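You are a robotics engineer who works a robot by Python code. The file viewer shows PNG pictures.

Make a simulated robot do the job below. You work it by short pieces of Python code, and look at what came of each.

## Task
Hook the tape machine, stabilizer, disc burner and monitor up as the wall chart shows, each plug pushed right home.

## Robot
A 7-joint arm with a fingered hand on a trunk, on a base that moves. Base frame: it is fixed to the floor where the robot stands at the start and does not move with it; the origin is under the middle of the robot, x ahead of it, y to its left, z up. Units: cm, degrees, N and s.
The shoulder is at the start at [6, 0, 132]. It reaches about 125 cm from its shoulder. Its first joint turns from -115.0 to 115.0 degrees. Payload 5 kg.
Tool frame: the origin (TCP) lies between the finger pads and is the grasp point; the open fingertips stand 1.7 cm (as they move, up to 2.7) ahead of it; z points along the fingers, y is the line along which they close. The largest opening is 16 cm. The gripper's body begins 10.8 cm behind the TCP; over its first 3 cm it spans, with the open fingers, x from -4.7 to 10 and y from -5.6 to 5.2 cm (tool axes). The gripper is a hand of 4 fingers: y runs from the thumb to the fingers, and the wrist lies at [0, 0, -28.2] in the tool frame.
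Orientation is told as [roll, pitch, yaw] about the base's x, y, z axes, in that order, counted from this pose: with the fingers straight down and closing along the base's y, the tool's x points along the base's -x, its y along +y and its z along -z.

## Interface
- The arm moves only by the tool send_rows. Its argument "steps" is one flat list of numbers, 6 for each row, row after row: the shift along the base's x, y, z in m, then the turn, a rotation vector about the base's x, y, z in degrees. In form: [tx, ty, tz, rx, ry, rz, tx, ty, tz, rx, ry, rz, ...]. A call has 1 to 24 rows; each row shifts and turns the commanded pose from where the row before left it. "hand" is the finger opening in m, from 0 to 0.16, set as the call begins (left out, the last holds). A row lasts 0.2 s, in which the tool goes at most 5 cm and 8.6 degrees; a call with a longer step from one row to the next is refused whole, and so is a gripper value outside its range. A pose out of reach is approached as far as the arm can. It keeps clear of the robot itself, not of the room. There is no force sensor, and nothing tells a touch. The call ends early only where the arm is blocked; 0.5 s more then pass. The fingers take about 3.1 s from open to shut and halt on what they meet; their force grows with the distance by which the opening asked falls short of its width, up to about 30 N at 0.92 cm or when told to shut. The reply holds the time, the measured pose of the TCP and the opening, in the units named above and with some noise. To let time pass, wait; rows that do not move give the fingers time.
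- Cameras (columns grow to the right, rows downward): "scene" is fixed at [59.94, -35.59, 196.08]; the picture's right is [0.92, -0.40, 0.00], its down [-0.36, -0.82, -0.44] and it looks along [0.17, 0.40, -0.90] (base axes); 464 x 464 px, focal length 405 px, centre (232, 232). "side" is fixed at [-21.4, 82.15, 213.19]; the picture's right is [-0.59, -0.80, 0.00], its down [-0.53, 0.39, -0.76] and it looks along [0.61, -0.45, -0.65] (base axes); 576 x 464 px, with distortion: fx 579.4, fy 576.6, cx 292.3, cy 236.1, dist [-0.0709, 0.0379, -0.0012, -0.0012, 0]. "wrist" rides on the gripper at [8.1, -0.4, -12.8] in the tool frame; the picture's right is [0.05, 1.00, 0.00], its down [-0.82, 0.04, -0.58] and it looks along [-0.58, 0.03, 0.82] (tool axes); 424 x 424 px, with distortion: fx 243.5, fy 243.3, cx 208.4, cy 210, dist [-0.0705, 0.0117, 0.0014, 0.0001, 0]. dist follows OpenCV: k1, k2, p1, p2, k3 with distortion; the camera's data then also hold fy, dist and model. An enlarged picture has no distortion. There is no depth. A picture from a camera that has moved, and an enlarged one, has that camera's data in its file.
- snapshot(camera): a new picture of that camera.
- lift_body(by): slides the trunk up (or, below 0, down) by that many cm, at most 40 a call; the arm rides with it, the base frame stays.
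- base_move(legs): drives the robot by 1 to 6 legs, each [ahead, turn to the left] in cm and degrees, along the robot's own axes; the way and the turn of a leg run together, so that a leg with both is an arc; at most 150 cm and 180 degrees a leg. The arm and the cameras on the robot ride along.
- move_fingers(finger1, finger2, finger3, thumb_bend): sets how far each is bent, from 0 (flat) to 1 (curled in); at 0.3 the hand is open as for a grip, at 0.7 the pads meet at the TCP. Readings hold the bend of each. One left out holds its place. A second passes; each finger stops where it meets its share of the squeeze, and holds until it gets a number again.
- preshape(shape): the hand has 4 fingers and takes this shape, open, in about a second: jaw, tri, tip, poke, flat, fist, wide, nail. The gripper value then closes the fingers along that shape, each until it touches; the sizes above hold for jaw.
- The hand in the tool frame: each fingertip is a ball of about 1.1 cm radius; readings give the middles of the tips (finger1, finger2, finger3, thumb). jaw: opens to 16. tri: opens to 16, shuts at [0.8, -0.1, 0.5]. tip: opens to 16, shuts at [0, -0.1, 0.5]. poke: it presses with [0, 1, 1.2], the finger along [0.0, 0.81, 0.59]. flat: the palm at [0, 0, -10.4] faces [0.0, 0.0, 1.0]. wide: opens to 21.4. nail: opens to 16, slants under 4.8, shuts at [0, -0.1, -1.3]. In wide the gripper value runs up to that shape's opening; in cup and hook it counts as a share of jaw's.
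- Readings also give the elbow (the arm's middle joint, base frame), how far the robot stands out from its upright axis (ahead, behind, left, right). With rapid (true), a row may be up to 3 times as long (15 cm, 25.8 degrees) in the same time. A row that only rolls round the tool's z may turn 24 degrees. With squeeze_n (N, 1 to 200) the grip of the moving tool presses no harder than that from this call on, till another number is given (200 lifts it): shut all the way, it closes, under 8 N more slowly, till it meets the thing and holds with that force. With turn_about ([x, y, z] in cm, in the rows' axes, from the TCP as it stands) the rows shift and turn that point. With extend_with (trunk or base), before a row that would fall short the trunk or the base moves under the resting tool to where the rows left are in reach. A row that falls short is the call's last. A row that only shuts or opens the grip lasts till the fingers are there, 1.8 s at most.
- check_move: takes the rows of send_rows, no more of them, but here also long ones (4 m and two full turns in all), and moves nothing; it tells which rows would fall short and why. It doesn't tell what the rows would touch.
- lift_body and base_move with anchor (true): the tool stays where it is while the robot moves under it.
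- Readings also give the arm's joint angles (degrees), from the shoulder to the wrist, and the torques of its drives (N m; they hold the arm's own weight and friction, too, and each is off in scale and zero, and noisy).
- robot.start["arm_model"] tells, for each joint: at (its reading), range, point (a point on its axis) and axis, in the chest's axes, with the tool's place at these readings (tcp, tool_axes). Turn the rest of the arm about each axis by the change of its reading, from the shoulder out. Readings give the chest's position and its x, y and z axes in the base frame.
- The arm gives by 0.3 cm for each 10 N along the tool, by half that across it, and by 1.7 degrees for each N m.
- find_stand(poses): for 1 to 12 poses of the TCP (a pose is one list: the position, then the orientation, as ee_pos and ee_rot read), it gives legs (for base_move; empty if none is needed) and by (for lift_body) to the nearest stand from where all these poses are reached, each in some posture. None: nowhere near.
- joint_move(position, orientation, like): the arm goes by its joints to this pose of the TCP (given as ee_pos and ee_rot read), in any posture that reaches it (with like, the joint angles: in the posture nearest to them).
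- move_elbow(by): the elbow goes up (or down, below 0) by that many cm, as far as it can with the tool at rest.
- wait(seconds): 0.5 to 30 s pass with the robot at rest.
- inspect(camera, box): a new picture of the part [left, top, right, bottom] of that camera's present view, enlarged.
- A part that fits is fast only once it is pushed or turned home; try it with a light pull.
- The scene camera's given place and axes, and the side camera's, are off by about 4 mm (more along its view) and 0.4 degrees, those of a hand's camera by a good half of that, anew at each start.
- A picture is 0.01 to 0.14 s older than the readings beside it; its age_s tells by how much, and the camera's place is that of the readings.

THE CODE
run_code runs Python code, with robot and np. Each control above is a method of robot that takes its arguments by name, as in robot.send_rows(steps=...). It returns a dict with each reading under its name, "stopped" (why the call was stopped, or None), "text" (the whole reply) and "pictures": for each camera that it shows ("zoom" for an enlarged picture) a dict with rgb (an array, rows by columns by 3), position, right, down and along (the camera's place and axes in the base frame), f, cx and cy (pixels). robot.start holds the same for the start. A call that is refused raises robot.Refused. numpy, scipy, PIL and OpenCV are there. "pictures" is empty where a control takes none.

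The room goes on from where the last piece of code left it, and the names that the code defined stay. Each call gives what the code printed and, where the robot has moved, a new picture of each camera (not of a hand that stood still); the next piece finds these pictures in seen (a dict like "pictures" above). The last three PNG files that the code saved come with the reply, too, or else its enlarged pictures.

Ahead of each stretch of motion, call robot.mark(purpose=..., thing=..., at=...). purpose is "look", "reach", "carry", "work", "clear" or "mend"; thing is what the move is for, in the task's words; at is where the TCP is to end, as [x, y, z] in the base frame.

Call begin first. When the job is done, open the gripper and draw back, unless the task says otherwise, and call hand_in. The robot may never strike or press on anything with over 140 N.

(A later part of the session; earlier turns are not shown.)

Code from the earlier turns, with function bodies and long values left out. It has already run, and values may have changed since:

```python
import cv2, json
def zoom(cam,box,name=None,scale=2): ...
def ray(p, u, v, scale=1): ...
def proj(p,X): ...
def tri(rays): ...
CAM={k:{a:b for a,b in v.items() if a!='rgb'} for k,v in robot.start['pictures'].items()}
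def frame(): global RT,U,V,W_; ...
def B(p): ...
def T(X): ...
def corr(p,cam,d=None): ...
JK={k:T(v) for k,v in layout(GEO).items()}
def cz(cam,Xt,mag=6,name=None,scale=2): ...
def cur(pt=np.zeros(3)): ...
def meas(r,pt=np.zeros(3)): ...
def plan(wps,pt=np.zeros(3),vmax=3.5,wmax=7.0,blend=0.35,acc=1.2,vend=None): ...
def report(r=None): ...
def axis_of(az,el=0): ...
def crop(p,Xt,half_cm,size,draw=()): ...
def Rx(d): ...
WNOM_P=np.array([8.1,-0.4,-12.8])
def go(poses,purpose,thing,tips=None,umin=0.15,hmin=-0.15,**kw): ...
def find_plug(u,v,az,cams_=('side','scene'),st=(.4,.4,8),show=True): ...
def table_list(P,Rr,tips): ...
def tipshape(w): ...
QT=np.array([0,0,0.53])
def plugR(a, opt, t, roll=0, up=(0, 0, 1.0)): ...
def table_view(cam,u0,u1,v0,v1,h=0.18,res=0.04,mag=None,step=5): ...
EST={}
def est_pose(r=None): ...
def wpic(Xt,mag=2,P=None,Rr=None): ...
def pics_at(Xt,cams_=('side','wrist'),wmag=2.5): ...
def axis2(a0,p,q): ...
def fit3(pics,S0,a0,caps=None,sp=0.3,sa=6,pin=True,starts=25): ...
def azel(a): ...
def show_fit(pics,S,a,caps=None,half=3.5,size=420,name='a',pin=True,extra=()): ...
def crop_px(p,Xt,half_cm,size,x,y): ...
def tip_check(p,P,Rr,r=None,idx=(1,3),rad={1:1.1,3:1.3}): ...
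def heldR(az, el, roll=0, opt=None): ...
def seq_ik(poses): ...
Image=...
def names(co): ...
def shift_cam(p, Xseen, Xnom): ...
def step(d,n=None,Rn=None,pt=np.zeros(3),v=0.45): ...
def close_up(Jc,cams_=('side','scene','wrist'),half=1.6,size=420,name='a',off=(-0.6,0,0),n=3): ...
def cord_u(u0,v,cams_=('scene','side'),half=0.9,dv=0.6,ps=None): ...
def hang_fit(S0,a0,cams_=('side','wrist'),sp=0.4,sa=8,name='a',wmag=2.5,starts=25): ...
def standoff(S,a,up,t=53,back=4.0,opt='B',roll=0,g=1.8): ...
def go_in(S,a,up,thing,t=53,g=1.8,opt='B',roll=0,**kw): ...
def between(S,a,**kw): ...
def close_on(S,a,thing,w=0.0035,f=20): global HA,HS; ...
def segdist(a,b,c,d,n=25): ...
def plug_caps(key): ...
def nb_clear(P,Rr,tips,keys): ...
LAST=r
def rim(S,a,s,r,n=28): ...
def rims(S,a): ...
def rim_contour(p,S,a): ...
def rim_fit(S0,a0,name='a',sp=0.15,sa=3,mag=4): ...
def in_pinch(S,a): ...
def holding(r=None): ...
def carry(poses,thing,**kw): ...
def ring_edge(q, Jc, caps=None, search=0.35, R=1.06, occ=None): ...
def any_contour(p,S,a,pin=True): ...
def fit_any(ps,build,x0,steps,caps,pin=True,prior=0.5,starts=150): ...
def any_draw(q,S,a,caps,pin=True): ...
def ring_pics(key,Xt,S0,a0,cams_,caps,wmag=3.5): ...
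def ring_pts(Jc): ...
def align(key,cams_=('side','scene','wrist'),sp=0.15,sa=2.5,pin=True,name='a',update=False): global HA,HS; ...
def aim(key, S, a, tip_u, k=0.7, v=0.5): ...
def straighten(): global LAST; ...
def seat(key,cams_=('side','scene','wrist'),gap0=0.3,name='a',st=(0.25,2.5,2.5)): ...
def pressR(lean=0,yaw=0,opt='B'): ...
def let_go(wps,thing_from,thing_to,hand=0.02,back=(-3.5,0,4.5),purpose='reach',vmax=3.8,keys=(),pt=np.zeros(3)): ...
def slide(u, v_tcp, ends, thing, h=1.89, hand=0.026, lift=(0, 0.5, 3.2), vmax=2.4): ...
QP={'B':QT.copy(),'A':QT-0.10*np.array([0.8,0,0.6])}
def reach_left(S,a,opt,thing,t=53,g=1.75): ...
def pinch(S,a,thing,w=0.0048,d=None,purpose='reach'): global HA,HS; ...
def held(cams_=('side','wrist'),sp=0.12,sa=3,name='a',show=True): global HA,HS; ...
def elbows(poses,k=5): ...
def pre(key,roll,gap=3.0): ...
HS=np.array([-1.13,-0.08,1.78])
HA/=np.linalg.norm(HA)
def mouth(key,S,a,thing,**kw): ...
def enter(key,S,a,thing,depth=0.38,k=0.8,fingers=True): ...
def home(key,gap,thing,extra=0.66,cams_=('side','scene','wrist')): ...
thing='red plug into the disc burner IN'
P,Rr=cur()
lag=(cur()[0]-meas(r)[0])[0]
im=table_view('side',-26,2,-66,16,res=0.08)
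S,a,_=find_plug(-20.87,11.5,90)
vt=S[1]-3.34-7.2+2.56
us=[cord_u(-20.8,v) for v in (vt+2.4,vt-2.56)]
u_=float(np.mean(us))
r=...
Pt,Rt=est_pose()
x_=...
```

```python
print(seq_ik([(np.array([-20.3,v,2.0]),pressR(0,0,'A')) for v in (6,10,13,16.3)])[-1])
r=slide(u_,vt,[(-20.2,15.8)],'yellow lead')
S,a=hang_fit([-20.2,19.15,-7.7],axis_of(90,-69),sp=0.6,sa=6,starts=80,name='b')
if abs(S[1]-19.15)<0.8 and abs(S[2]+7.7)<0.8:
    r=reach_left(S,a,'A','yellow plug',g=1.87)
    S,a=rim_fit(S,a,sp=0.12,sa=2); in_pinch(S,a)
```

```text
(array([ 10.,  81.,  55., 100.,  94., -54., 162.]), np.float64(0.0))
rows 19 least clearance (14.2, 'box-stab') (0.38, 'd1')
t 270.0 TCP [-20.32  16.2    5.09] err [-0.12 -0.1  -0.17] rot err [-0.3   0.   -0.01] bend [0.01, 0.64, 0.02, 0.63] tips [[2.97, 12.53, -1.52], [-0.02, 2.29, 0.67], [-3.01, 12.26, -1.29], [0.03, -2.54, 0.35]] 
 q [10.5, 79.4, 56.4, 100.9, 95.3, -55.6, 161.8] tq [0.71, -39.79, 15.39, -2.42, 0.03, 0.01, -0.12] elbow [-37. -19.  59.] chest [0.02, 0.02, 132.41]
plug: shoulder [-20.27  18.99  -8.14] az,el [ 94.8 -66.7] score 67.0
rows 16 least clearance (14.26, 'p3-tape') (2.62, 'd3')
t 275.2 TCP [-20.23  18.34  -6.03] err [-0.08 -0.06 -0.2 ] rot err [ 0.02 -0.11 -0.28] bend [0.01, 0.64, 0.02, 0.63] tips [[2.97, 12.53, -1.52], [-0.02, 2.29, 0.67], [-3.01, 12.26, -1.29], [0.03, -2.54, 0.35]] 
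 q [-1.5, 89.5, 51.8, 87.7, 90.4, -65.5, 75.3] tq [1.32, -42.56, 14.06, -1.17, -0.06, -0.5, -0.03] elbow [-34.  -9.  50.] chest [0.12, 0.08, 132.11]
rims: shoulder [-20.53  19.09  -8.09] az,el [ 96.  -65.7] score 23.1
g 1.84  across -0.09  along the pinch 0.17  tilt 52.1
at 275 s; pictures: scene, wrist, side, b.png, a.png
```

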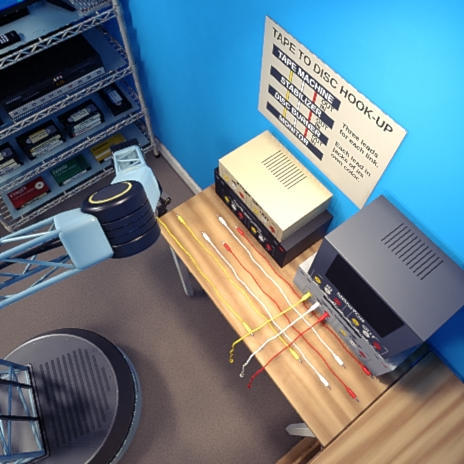

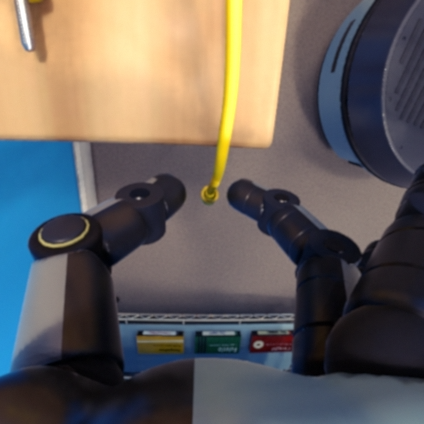

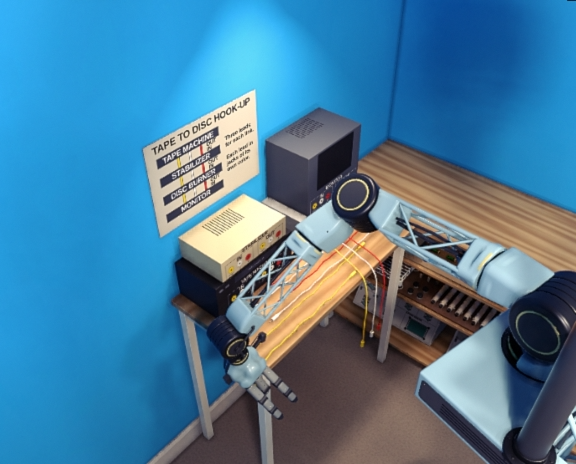

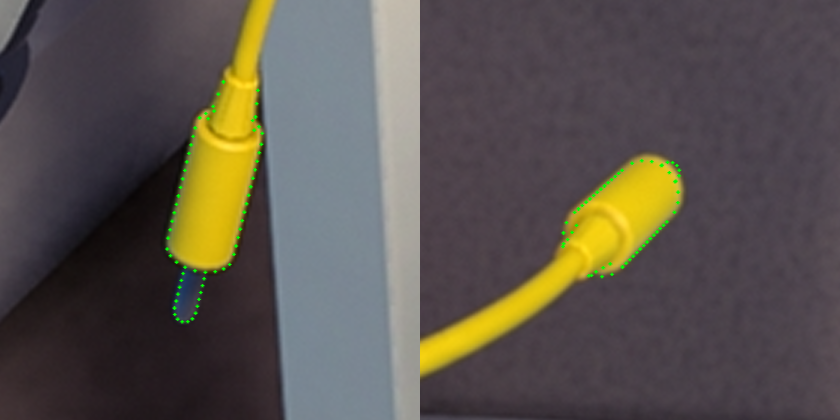

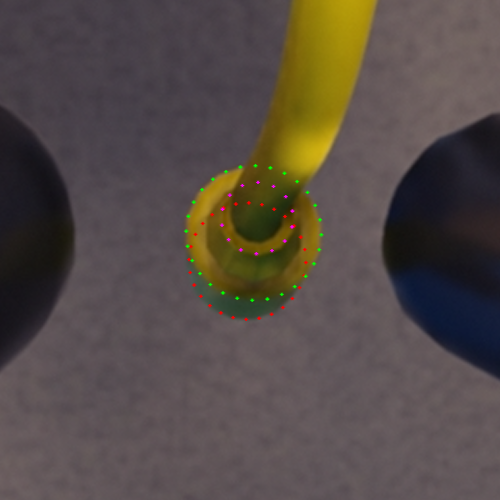

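```python
def cross_depth(S1,a1,S,a):
    # S1,a1: fit with the side camera (taken earlier); S,a: end-on fit with the hand camera now
    o1=corr(CAM['side'],'side')['position']; o2=B(EST['P']+EST['R']@WNOM_P)
    d1=B(S1-1.17*a1)-o1; d2=B(S-1.17*a)-o2
    X,e=tri([(o1,d1/np.linalg.norm(d1)),(o2,d2/np.linalg.norm(d2))]); d2/=np.linalg.norm(d2)
    Xm=T(o2+((X-o2)@d2)*d2); print('crossed',Xm+1.17*a,e); return Xm+1.17*a
S=cross_depth(np.array([-20.27,18.99,-8.14]),axis_of(94.8,-66.7),S,a); g_,o1,o2=in_pinch(S,a)
```

```text
crossed [-20.52  19.03  -7.92] [0.08, 0.08]
g 1.66  across -0.11  along the pinch 0.16  tilt 52.1
at 275 s; pictures: none, as the robot has not moved
```

```python
def pinch(S,a,thing,opt,g=1.92,w=0.0045,purpose='reach'):
    global HS,HA
    Pt,Rt=EST['P'],EST['R']; d=(S-g*a)-(Pt+Rt@(QP[opt]+[0,-0.1,0])); dy=d@Rt[:,1]
    if abs(dy)<0.3: d=d-0.5*dy*Rt[:,1]
    P,Rr=cur()
    if np.linalg.norm(d)>0.09: r=go([(P+d,Rr)],purpose,thing)
    else: d=d*0
    HS=Rt.T@(S-Pt-d); HA=Rt.T@a; HA[1]=-0.055; HA/=np.linalg.norm(HA); HS[1]=-0.12
    r=go([(P+d,Rr)]*4,purpose,thing,hand=w); print('shifted',d,'closed: tips %.2f apart, width'%holding(r),r['grip_width'],r['bend']); return r
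def lift_left(u,thing):
    poses=plan([((u,21,3),heldR(88,-52)),((u,22,14),heldR(80,-25))],pt=QT,vmax=3.2,wmax=6,acc=0.7)
    r=carry(poses,thing); report(r); return held()
r=pinch(S,a,'yellow plug','A')
S,a=lift_left(-20.2,'yellow lead to the disc burner OUT')
for roll in (10,20,30):
    Rr=heldR(0,0,roll); P=JK['BOY']-Rr@HS
    print(roll,nb_clear(P,Rr,tipshape(2.0),['BIR','BIW','BIY']),nb_clear(P,Rr,LAST['fingertips'],['BIR','BIW','BIY']),table_list(P,Rr,tipshape(2))[:1])
Pf,Rf=pre('BOY',25,2.6)
wps=[((-20,20,33),heldR(68,-8)),((-13,-8,54),heldR(25,0)),((-22,-45,57),heldR(0,0)),((-21,-51,24),heldR(0,0,10)),(Pf+[-3,-0.3,2.2],Rf),(Pf,Rf)]
poses=plan(wps,pt=QT,vmax=3.8,wmax=7,acc=0.8); elbows(poses)
```

```text
rows 1 least clearance (15.15, 'p3-tape') (3.14, 'm3')
rows 4 least clearance (15.15, 'p3-tape') (3.14, 'm3')
shifted [-0.12 -0.1   0.25] closed: tips 2.82 apart, width 0.67 [0.22, 0.69, 0.19, 0.68]
rows 12 least clearance (15.77, 'p3-tape') (3.15, 'm3')
t 280.6 TCP [-20.29  21.56  14.28] err [-0.05 -0.2  -0.2 ] rot err [-0.23 -0.43 -0.27] bend [0.27, 0.69, 0.27, 0.68] tips [[3.07, 9.42, 0.38], [-0.01, 1.3, 0.55], [-2.93, 9.37, 0.43], [-0.02, -1.64, 0.43]] 
 q [25.7, 84.9, 70.7, 109.8, 94.2, -43.7, 71.5] tq [0.75, -35.82, 18.33, 0.28, 0.08, 1.07, 0.0] elbow [-42. -30.  55.] chest [-0.09, -0.02, 132.41]
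held: shoulder [-1.19 -0.11  2.01] axis [-0.6  -0.03  0.8 ] score 31.4 | world [-19.95  23.54  13.14] [ 80.8 -26.1] g 1.90  across -0.06  along the pinch -0.04  tilt 53.0
10 [(np.float64(0.09), 'd0-BIY'), (np.float64(0.65), 'd0-BIW')] [(np.float64(-0.5), 'd0-BIW'), (np.float64(0.13), 'm0-BIW')] [(3.4, 'd3')]
20 [(np.float64(1.87), 'd0-BIY'), (np.float64(2.17), 'd0-BIW')] [(np.float64(-0.56), 'd0-BIW'), (np.float64(1.31), 'm0-BIW')] [(3.02, 'd3')]
30 [(np.float64(2.75), 'd1-BIR'), (np.float64(2.89), 'm1-BIR')] [(np.float64(0.98), 'd0-BIW'), (np.float64(2.4), 'd0-BIR')] [(2.65, 'd3')]
[ 26.  85.  72. 110.  96. -44.  71.] 0.0 elbow [-42. -30.  55.]
[ 37.  81.  82. 119.  98. -38.  80.] 0.0 elbow [-48. -37.  59.]
[ 53.  73.  91. 124.  96. -34.  98.] 0.0 elbow [-60. -44.  67.]
[ 67.  67.  98. 122.  94. -35. 112.] 0.0 elbow [-71. -46.  72.]
[ 81.  68. 102. 119.  98. -38. 108.] 0.0 elbow [-82. -48.  71.]
[ 90.  73. 100. 113. 100. -40. 101.] 0.0 elbow [-90. -49.  67.]
[ 90.  85.  88. 109.  93. -33.  96.] 0.0 elbow [-90. -51.  56.]
[ 84. 100.  81.  96.  96. -30.  83.] 0.0 elbow [-85. -51.  43.]
[ 70. 115.  87.  74. 107. -33.  68.] 0.0 elbow [-74. -46.  31.]
[ 67. 116.  88.  71. 108. -33.  66.] 0.0 elbow [-71. -45.  30.]
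at 281 s; pictures: scene, wrist, side, a.png
```

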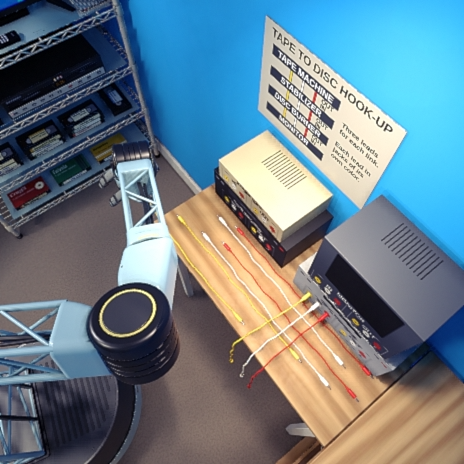

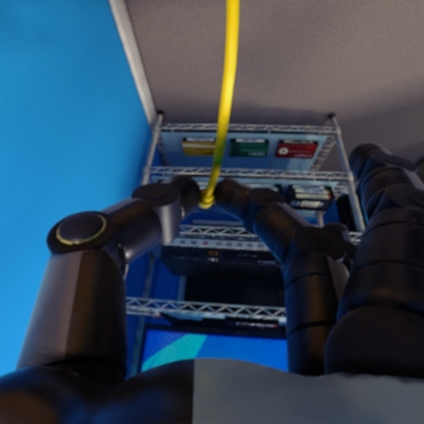

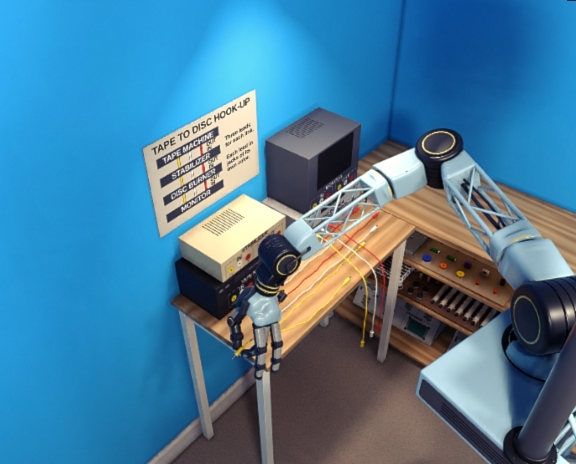

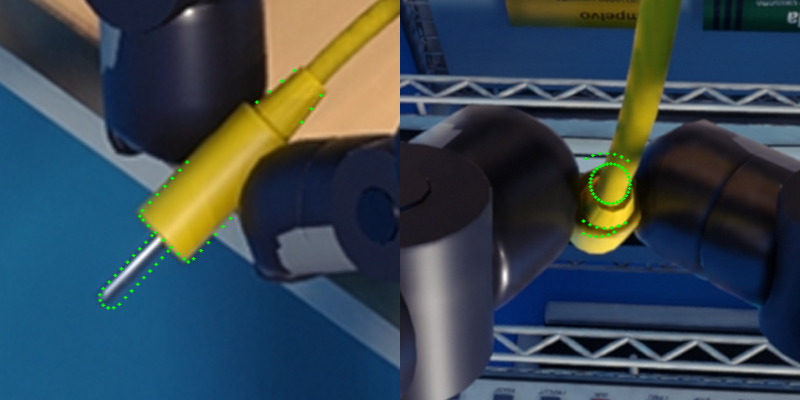

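```python
HS=HS-0.15*np.array([0.8,0,0.6]); S,a=held(sp=0.15,sa=4,name='b')
q=wpic(S-2*a,6); q['rgb']=(255*(np.asarray(q['rgb'])/255.)**0.6).astype(np.uint8)
Image.fromarray(crop(q,S-2*a,1.8,700,rims(S,a))).save('a.png')
```

```text
held: shoulder [-1.4  -0.1   1.84] axis [-0.64 -0.07  0.76] score 35.8 | world [-19.96  23.66  13.39] [ 78.5 -22.8] g 1.91  across -0.23  along the pinch 0.04  tilt 49.9
at 281 s; pictures: b.png, a.png
```

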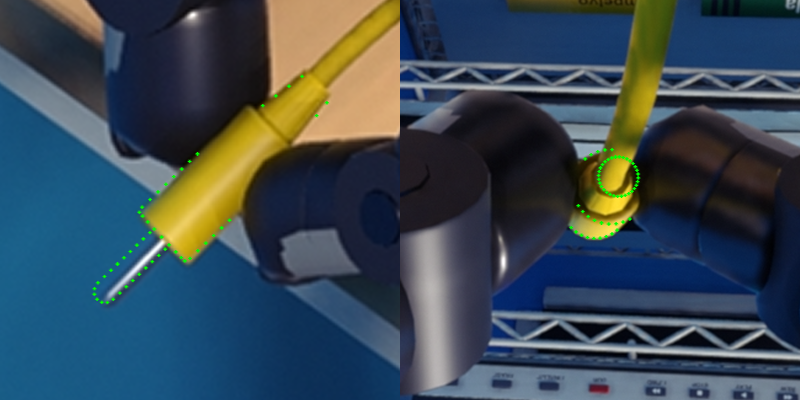

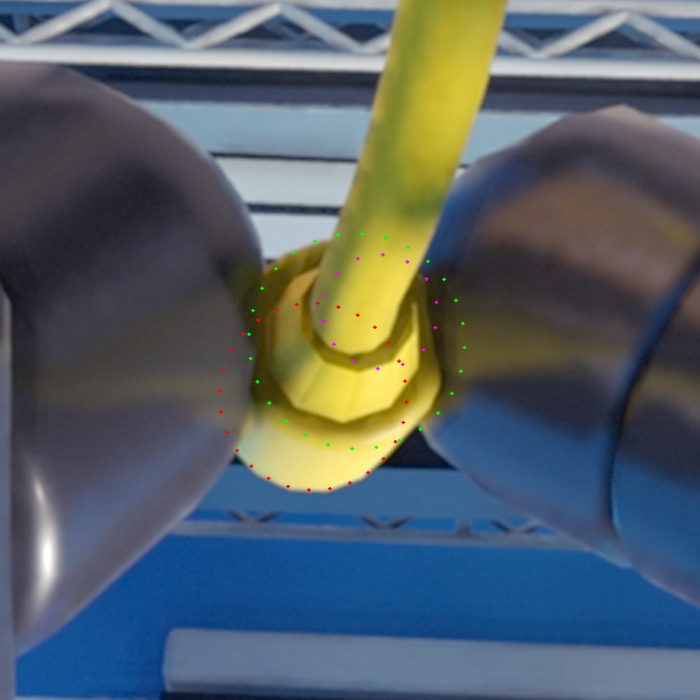

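```python
HS=np.array([-1.35,-0.11,1.83]); HA=np.array([-0.635,-0.06,0.77]); HA/=np.linalg.norm(HA)
Pf,Rf=pre('BOY',32,2.6)
wps=[((-20,20,33),heldR(68,-8)),((-13,-8,54),heldR(25,0)),((-22,-45,57),heldR(0,0)),((-21,-51,24),heldR(0,0,12)),(Pf+[-3,-0.3,2.2],Rf),(Pf,Rf)]
poses=plan(wps,pt=QT,vmax=3.8,wmax=7,acc=0.8)
r=carry(poses,'yellow lead to the disc burner OUT'); report(r)
S,a=align('BOY',update=True)
```

```text
rows 43 least clearance (2.1, 'd2-burner') (2.8, 'd3')
t 291.8 TCP [ -4.82 -48.13   4.95] err [ 0.06  0.03 -0.15] rot err [-0.16  0.23 -0.24] bend [0.27, 0.69, 0.26, 0.68] tips [[3.04, 9.49, 0.45], [-0.01, 1.3, 0.55], [-3.05, 9.43, 0.5], [-0.03, -1.55, 0.4]] 
 q [63.8, 107.9, 76.9, 64.7, 136.3, -32.0, 51.4] tq [0.86, -44.17, 16.46, 3.86, 0.84, 0.71, 0.06] elbow [-69. -47.  36.] chest [-0.07, 0.03, 132.58]
wrist ring off [ 0.   -0.13 -0.05] share 0.36 score 0.58
shoulder - jack [-2.54  0.06  0.08] (expected [-2.59  0.02 -0.15] ) tip - jack [-1.16  0.04  0.09] az,el [-1.   0.3] score 44.7 | in hand [-1.54  0.03  1.76] [-0.65 -0.07  0.76]
at 294 s; pictures: scene, wrist, side, a.png
```

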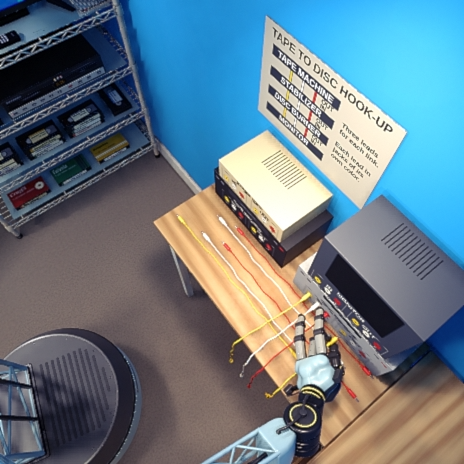

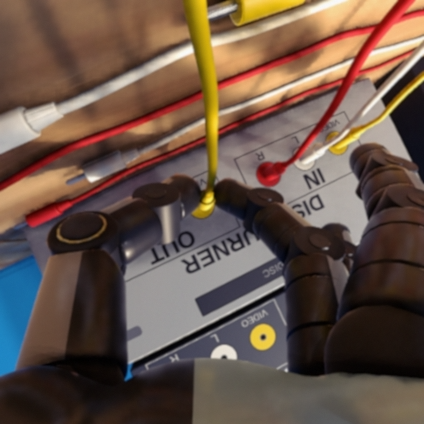

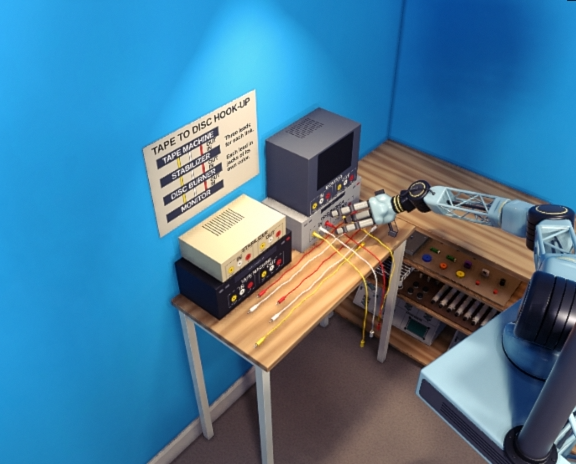

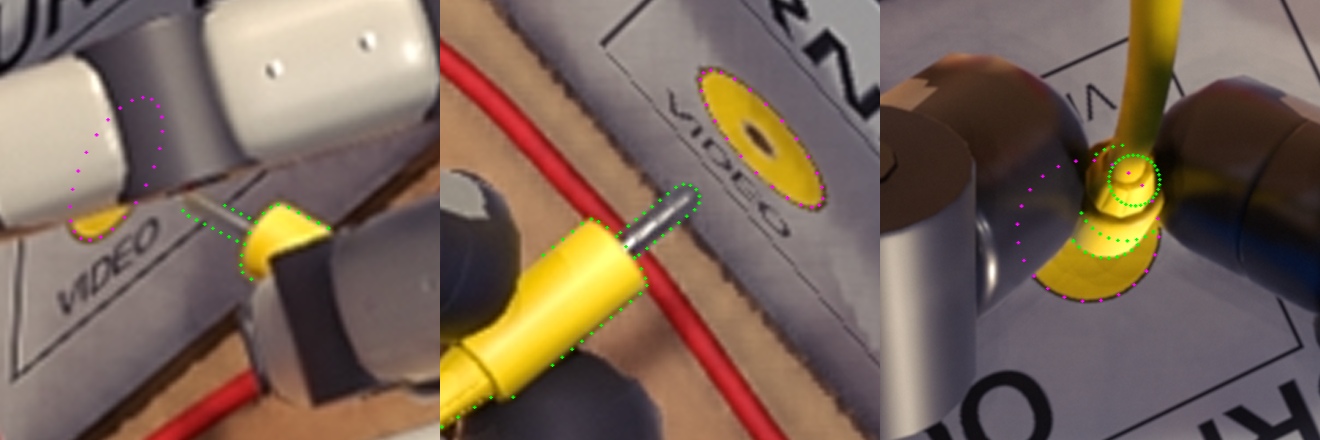

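```python
thing='yellow plug into the disc burner OUT'
S,a=mouth('BOY',S,a,thing,name='b'); in_pinch(S,a)
r=enter('BOY',S,a,thing,depth=0.45,fingers=False)
x_=seat('BOY',gap0=1.05); S=JK['BOY']-x_[0]*axis_of(x_[1],x_[2]); a=axis_of(x_[1],x_[2]); in_pinch(S,a); report()
```

```text
rows 2 least clearance (1.2, 'd2-burner') (2.78, 'd3')
wrist ring off [ 0.   -0.09 -0.  ] share 0.38 score 0.60
shoulder - jack [-1.69 -0.02 -0.14] (expected [-1.62  0.02 -0.1 ] ) tip - jack [-0.31 -0.03 -0.13] az,el [-0.2  0.3] score 44.2 | in hand [-1.48 -0.02  1.71] [-0.64 -0.06  0.76]
g 1.85  across -0.37  along the pinch 0.10  tilt 49.8
rows 3 least clearance (0.44, 'd2-burner') (2.88, 'd3')
lag 0.20 tq [0.22, -46.41, 17.92, 2.65, 1.13, 0.96, 0.05]
wrist ring off [ 0.   -0.18 -0.02] share 0.31 score 0.62
BOY gap 1.05 az 1.1 el -0.6 score 39.2 | in hand [-1.44  0.11  1.79] [-0.63 -0.05  0.78]
g 1.87  across -0.33  along the pinch 0.21  tilt 51.2
t 298.7 TCP [ -3.4  -48.33   5.  ] err [-0.2  -0.12 -0.13] rot err [-0.23  0.04 -0.29] bend [0.27, 0.69, 0.26, 0.68] tips [[3.04, 9.49, 0.45], [-0.01, 1.3, 0.55], [-3.05, 9.43, 0.5], [-0.03, -1.55, 0.4]] 
 q [61.1, 107.1, 76.2, 61.1, 140.5, -33.0, 48.3] tq [0.22, -46.41, 17.92, 2.65, 1.13, 0.96, 0.05] elbow [-66. -46.  37.] chest [-0.06, -0.02, 132.43]
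at 301 s; pictures: scene, wrist, side, b.png, a.png
```

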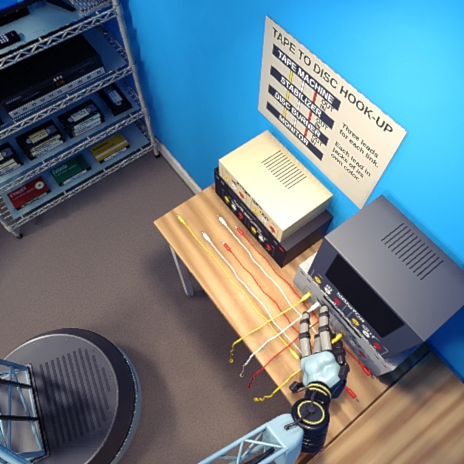

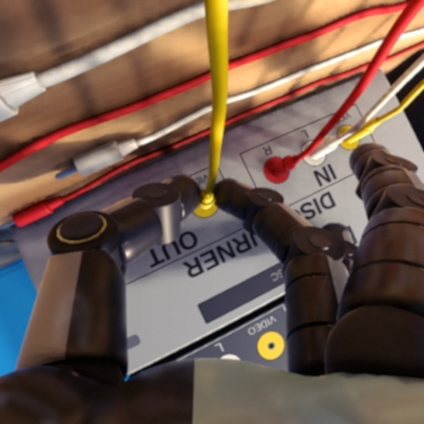

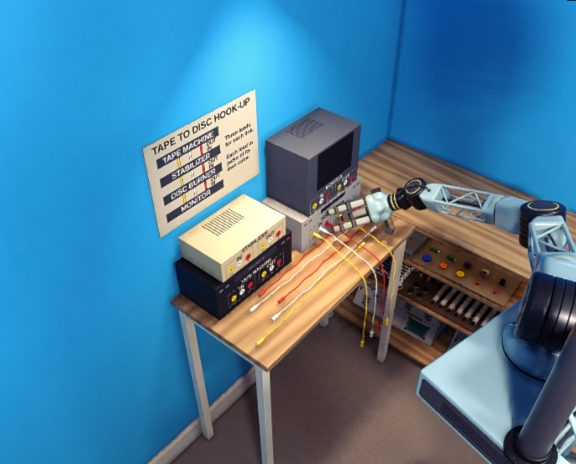

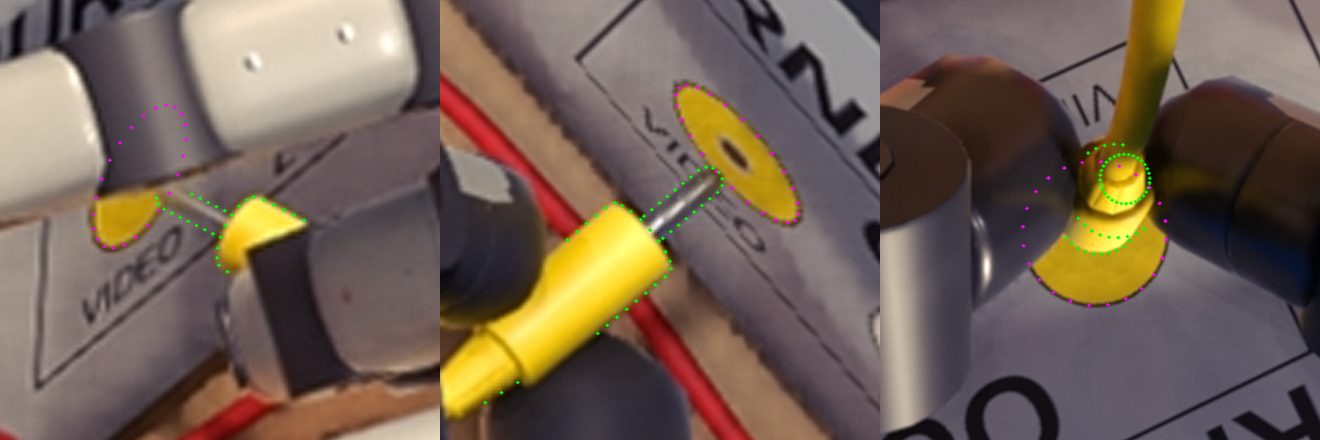

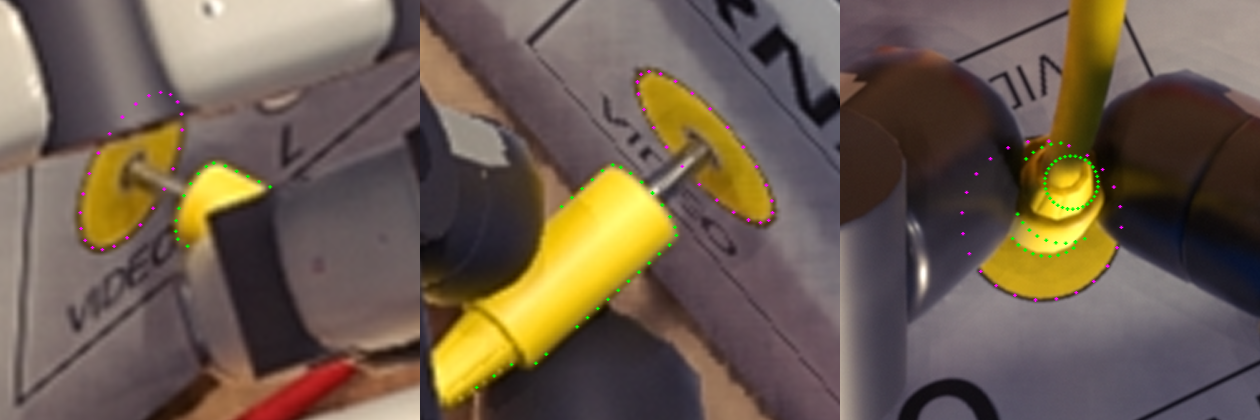

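```python
RELAX=[[3,9.4,0.5],[0,1.1,0.6],[-3,9.4,0.5],[0,-1.3,0.3]]
def neck(key,x,thing,opt,purpose='work',hand=0.018,cams_=('side','scene','wrist')):
    # unload, open, step back behind the plug's body
    a=axis_of(x[1],x[2]); S=JK[key]-x[0]*a; P,Rr=cur(); lag=max(0,(P-EST['P'])[0]-0.05)
    Pn=P-np.array([lag,0,0]); r=go([(Pn,Rr)],purpose,thing,umin=-0.9)
    r=go([(Pn,Rr)],purpose,thing,umin=-0.9,hand=hand); print('opened',r['grip_width'])
    Pt,Rt=est_pose(); d=(S-2.95*a)-(Pt+Rt@(QP[opt]+[0,-0.1,0])); print('shift',d)
    r=go(step(d,n=2),purpose,thing,umin=-0.9)
    x=seat(key,cams_,gap0=x[0],st=(0.12,3,3)); a=axis_of(x[1],x[2]); S=JK[key]-x[0]*a; return x,in_pinch(S,a)
r=go(step([0.55,0.03,0.05],n=2),'work',thing,umin=-0.25); report(r)
x_=seat('BOY',gap0=0.7,name='b')
if x_[0]<0.85: x_,o_=neck('BOY',x_,thing,'A')
```

```text
rows 2 least clearance (-0.11, 'd2-burner') (2.91, 'd3')
t 302.2 TCP [ -2.76 -48.16   4.9 ] err [-0.11  0.02 -0.28] rot err [-0.23  0.04 -0.29] bend [0.27, 0.69, 0.26, 0.68] tips [[3.04, 9.49, 0.45], [-0.01, 1.3, 0.55], [-3.05, 9.43, 0.5], [-0.03, -1.55, 0.4]] 
 q [60.5, 107.1, 76.4, 60.5, 140.6, -33.1, 48.4] tq [-1.32, -46.55, 18.1, 4.16, 1.27, 1.27, 0.1] elbow [-66. -46.  37.] chest [-0.06, -0.02, 132.43]
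wrist ring off [ 0.   -0.09 -0.02] share 0.31 score 0.59
BOY gap 0.61 az -0.5 el 0.2 score 37.5 | in hand [-1.4  -0.05  1.71] [-0.65 -0.07  0.76]
rows 1 least clearance (0.01, 'd2-burner') (2.93, 'd3')
rows 1 least clearance (0.01, 'd2-burner') (2.93, 'd3')
opened 1.74
shift [-1.25  0.27  0.28]
rows 2 least clearance (1.64, 'd3-burner') (2.77, 'd3')
wrist ring off [ 0.  -0.2  0. ] share 0.44 score 0.60
BOY gap 0.59 az 0.4 el 2.2 score 65.3 | in hand [-2.03 -0.35  2.73] [-0.66 -0.04  0.75]
g 3.00  across -0.06  along the pinch -0.23  tilt 48.4
at 306 s; pictures: scene, wrist, side, b.png, a.png
```

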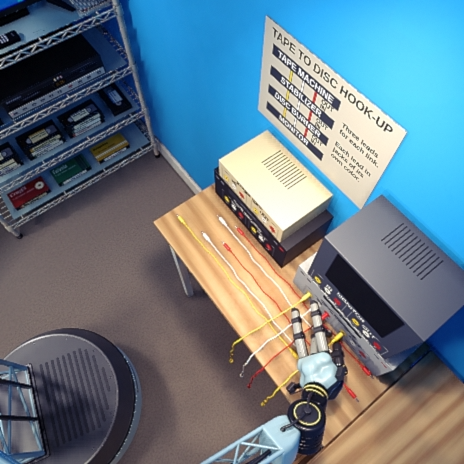

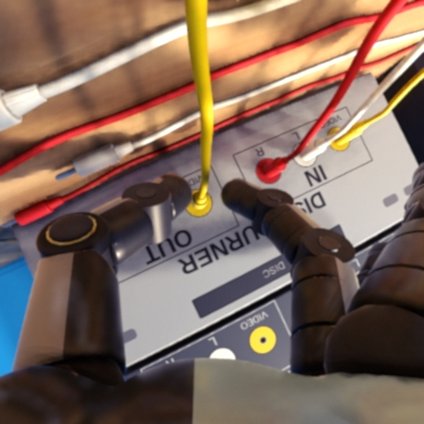

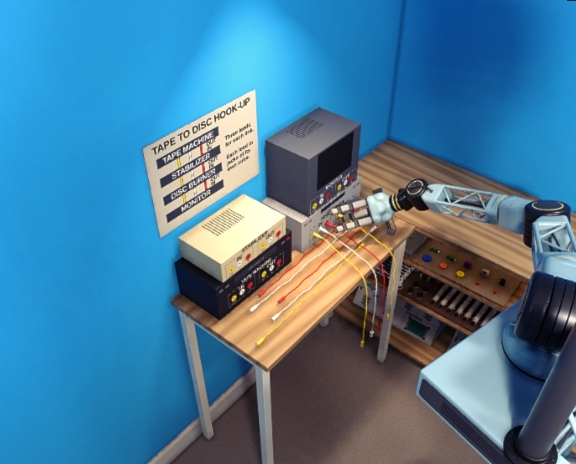

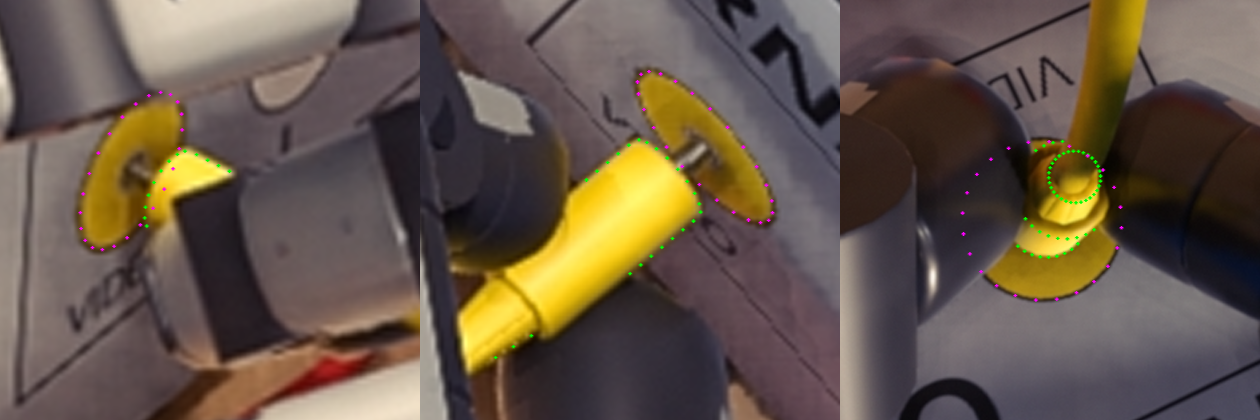

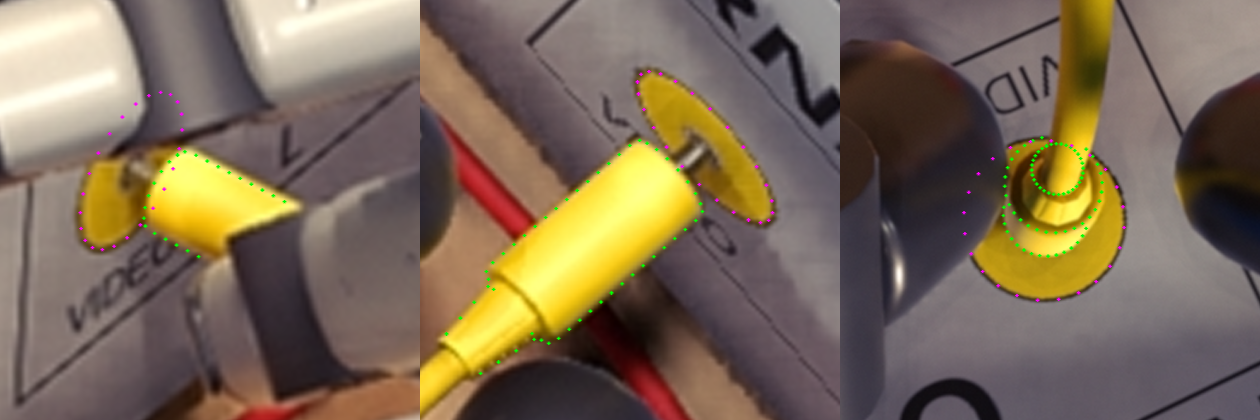

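```python
def ring_pics(key,Xt,S0,a0,cams_,caps,wmag=3.5):
    Jc=JK[key]; ps=[]; occ=[(B(S0),B(S0-3.3*a0),0.62,'plug'),(B(S0),B(S0+1.3*a0),0.25,'pin')]; EST['off']=np.zeros(3)
    for c,q in zip(cams_,pics_at(Xt,cams_,wmag)):
        if c=='wrist':
            X,share,sc_=ring_edge(q,Jc,caps,0.45,occ=occ); print('wrist ring off',(X-Jc).round(2),'share %.2f score %.2f'%(share,sc_))
            if share>0.12 and sc_>0.2:
                q2=shift_cam(q,X,Jc); EST['off']=RT.T@(q2['position']-q['position']); q=q2
        ps.append(q)
    return ps
def drive(key,x,thing,extra=0.8,cams_=('side','scene','wrist')):
    P,Rr=cur(); r=go([(P,Rr)]*3,'work',thing,hand=0.0); print('closed',r['grip_width'])
    r=go(step([x[0]+extra,0,0.1],n=5),'work',thing,umin=-0.75,tips=RELAX); report(r)
    x=seat(key,cams_,gap0=0.06,st=(0.15,2,2),name='b')
    lag=(cur()[0]-meas(r)[0])[0]
    if x[0]<0.075 and lag>0.55:
        r=go(step([-lag-0.2,0,-0.1],n=3),'work',thing+' (light pull)',umin=-0.9); report(r)
        x=seat(key,cams_,gap0=0.05,st=(0.1,2,2))
    else: print('NOT HOME YET, lag',lag)
    return x
P,Rr=cur(); r=go([(P-0.28*Rr[:,1]+[0.08,0,0.03],Rr)],'work',thing)
x_=drive('BOY',x_,thing)
```

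```text
rows 1 least clearance (2.16, 'd3-burner') (2.81, 'd3')
rows 3 least clearance (2.16, 'd3-burner') (2.81, 'd3')
closed 0.19
rows 5 least clearance (-0.23, 'd2-burner') (3.29, 'm3')
t 309.8 TCP [ -3.23 -48.4    5.14] err [-0.7  -0.25 -0.31] rot err [-0.22  0.37 -0.23] bend [0.27, 0.7, 0.27, 0.69] tips [[3.0, 9.44, 0.46], [0.01, 0.96, 0.6], [-3.02, 9.49, 0.33], [0.02, -1.32, 0.25]] 
 q [60.8, 106.9, 76.3, 60.8, 140.3, -33.5, 48.7] tq [-5.09, -48.94, 23.33, 2.57, 1.93, 3.92, 0.12] elbow [-66. -46.  36.] chest [-0.14, 0.03, 132.33]
wrist ring off [ 0.   -0.21  0.07] share 0.17 score 0.61
BOY gap 0.03 az 1.7 el -1.7 score 29.6 | in hand [-1.77 -0.04  2.62] [-0.61 -0.05  0.79]
rows 3 least clearance (0.2, 'd2-burner') (3.27, 'm3')
t 310.6 TCP [ -3.34 -48.26   5.09] err [ 0.09 -0.11 -0.26] rot err [-0.25  0.16 -0.46] bend [0.27, 0.71, 0.27, 0.69] tips [[3.0, 9.44, 0.46], [0.01, 0.96, 0.6], [-3.02, 9.49, 0.33], [0.02, -1.32, 0.25]] 
 q [61.4, 106.9, 76.2, 61.6, 140.1, -32.9, 48.9] tq [2.22, -44.88, 15.33, 3.2, 0.73, -0.26, 0.09] elbow [-67. -46.  37.] chest [0.07, -0.04, 132.45]
wrist ring off [ 0.   -0.24 -0.04] share 0.22 score 0.57
BOY gap 0.04 az -0.4 el -1.2 score 30.9 | in hand [-1.96 -0.06  2.62] [-0.63 -0.08  0.77]
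at 311 s; pictures: scene, wrist, side, b.png, a.png
```

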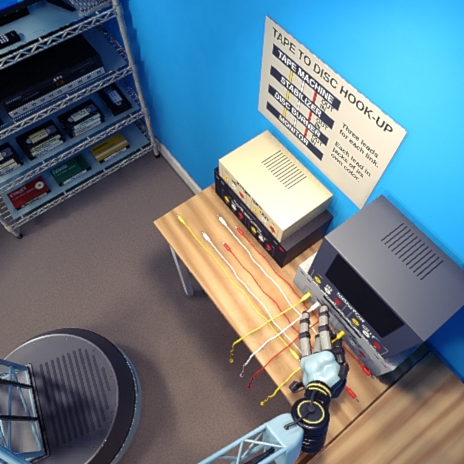

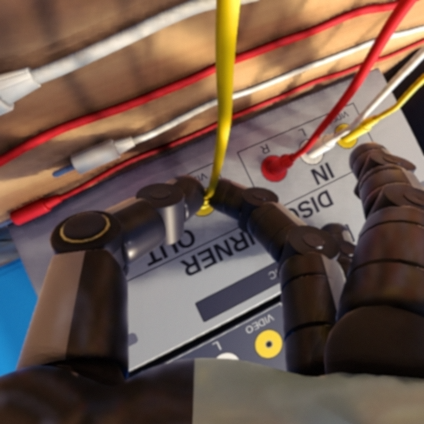

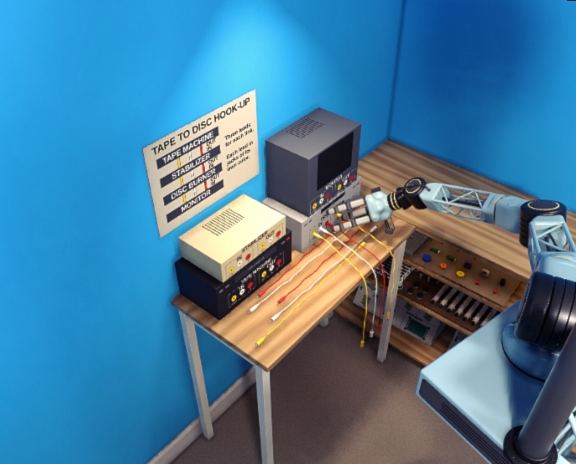

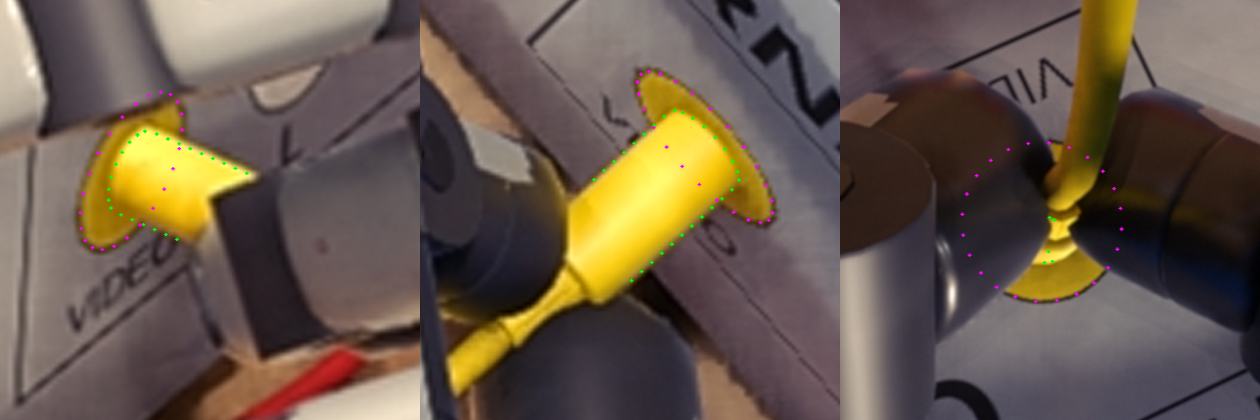

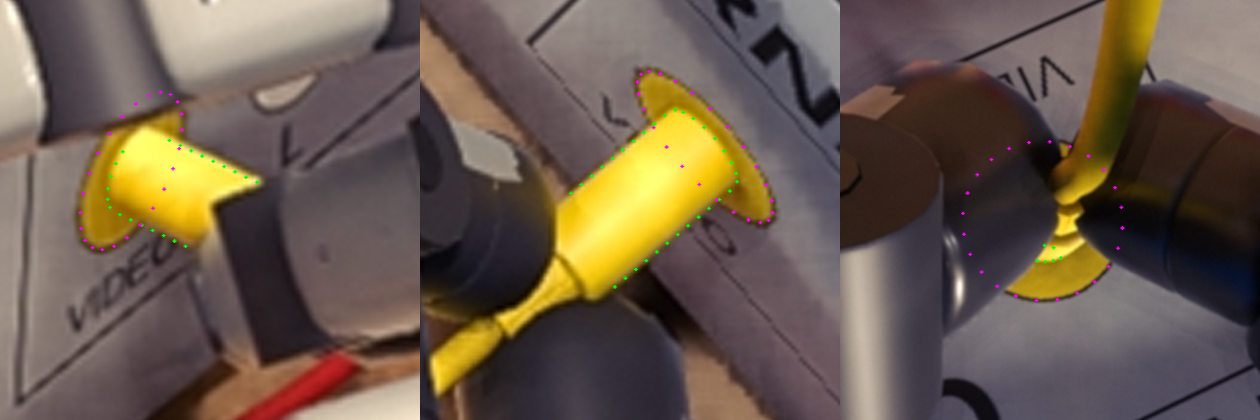

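```python
cs=corr(CAM['side'],'side'); cc=corr(CAM['scene'],'scene')
X,e=tri([ray(cs,388,317),ray(cc,264,403)]); print(T(X),e)
ims=[]
for i in range(2):
    ims.append(np.hstack([crop(cz(c,[-25,-47,-28],3.2),[-25,-47,-28],17,520) for c in ('side','scene')]))
Image.fromarray(np.vstack(ims)).save('a.png')
```

```text
[-25.06 -48.88 -32.21] [0.24, 0.24]
at 311 s; pictures: a.png
```

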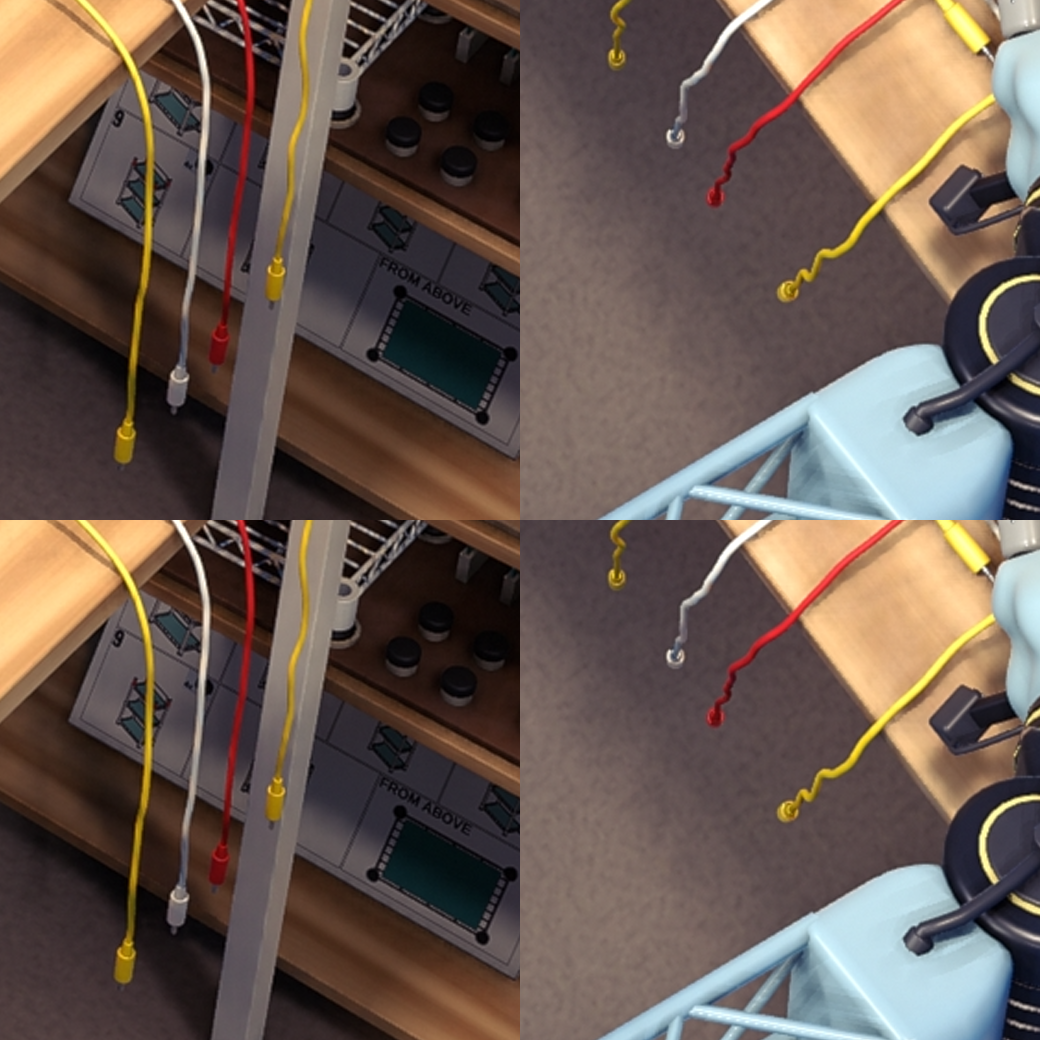

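```python
def lines(c,box,name):
    p=corr(zoom(c,box),c); im=cv2.resize(np.asarray(p['rgb']).astype(np.uint8),None,fx=2,fy=2,interpolation=cv2.INTER_CUBIC); im=(255*(im/255.)**0.7).astype(np.uint8)
    for h in (0,-10,-20,-30,-40,-50,-60):
        pts=proj(p,B(np.array([[u,-66,h] for u in (-60,-10)])))*2
        cv2.line(im,tuple(int(x) for x in pts[0]),tuple(int(x) for x in pts[1]),(0,255,0),1,cv2.LINE_AA); m=proj(p,B([-30,-66,h]))[0]*2; cv2.putText(im,str(h),(int(m[0]),int(m[1])),0,0.45,(0,255,255),1)
    Image.fromarray(im).save(name+'.png')
lines('side',[340,210,520,400],'a'); lines('scene',[240,370,334,464],'b')
```

```text
at 311 s; pictures: a.png, b.png
```

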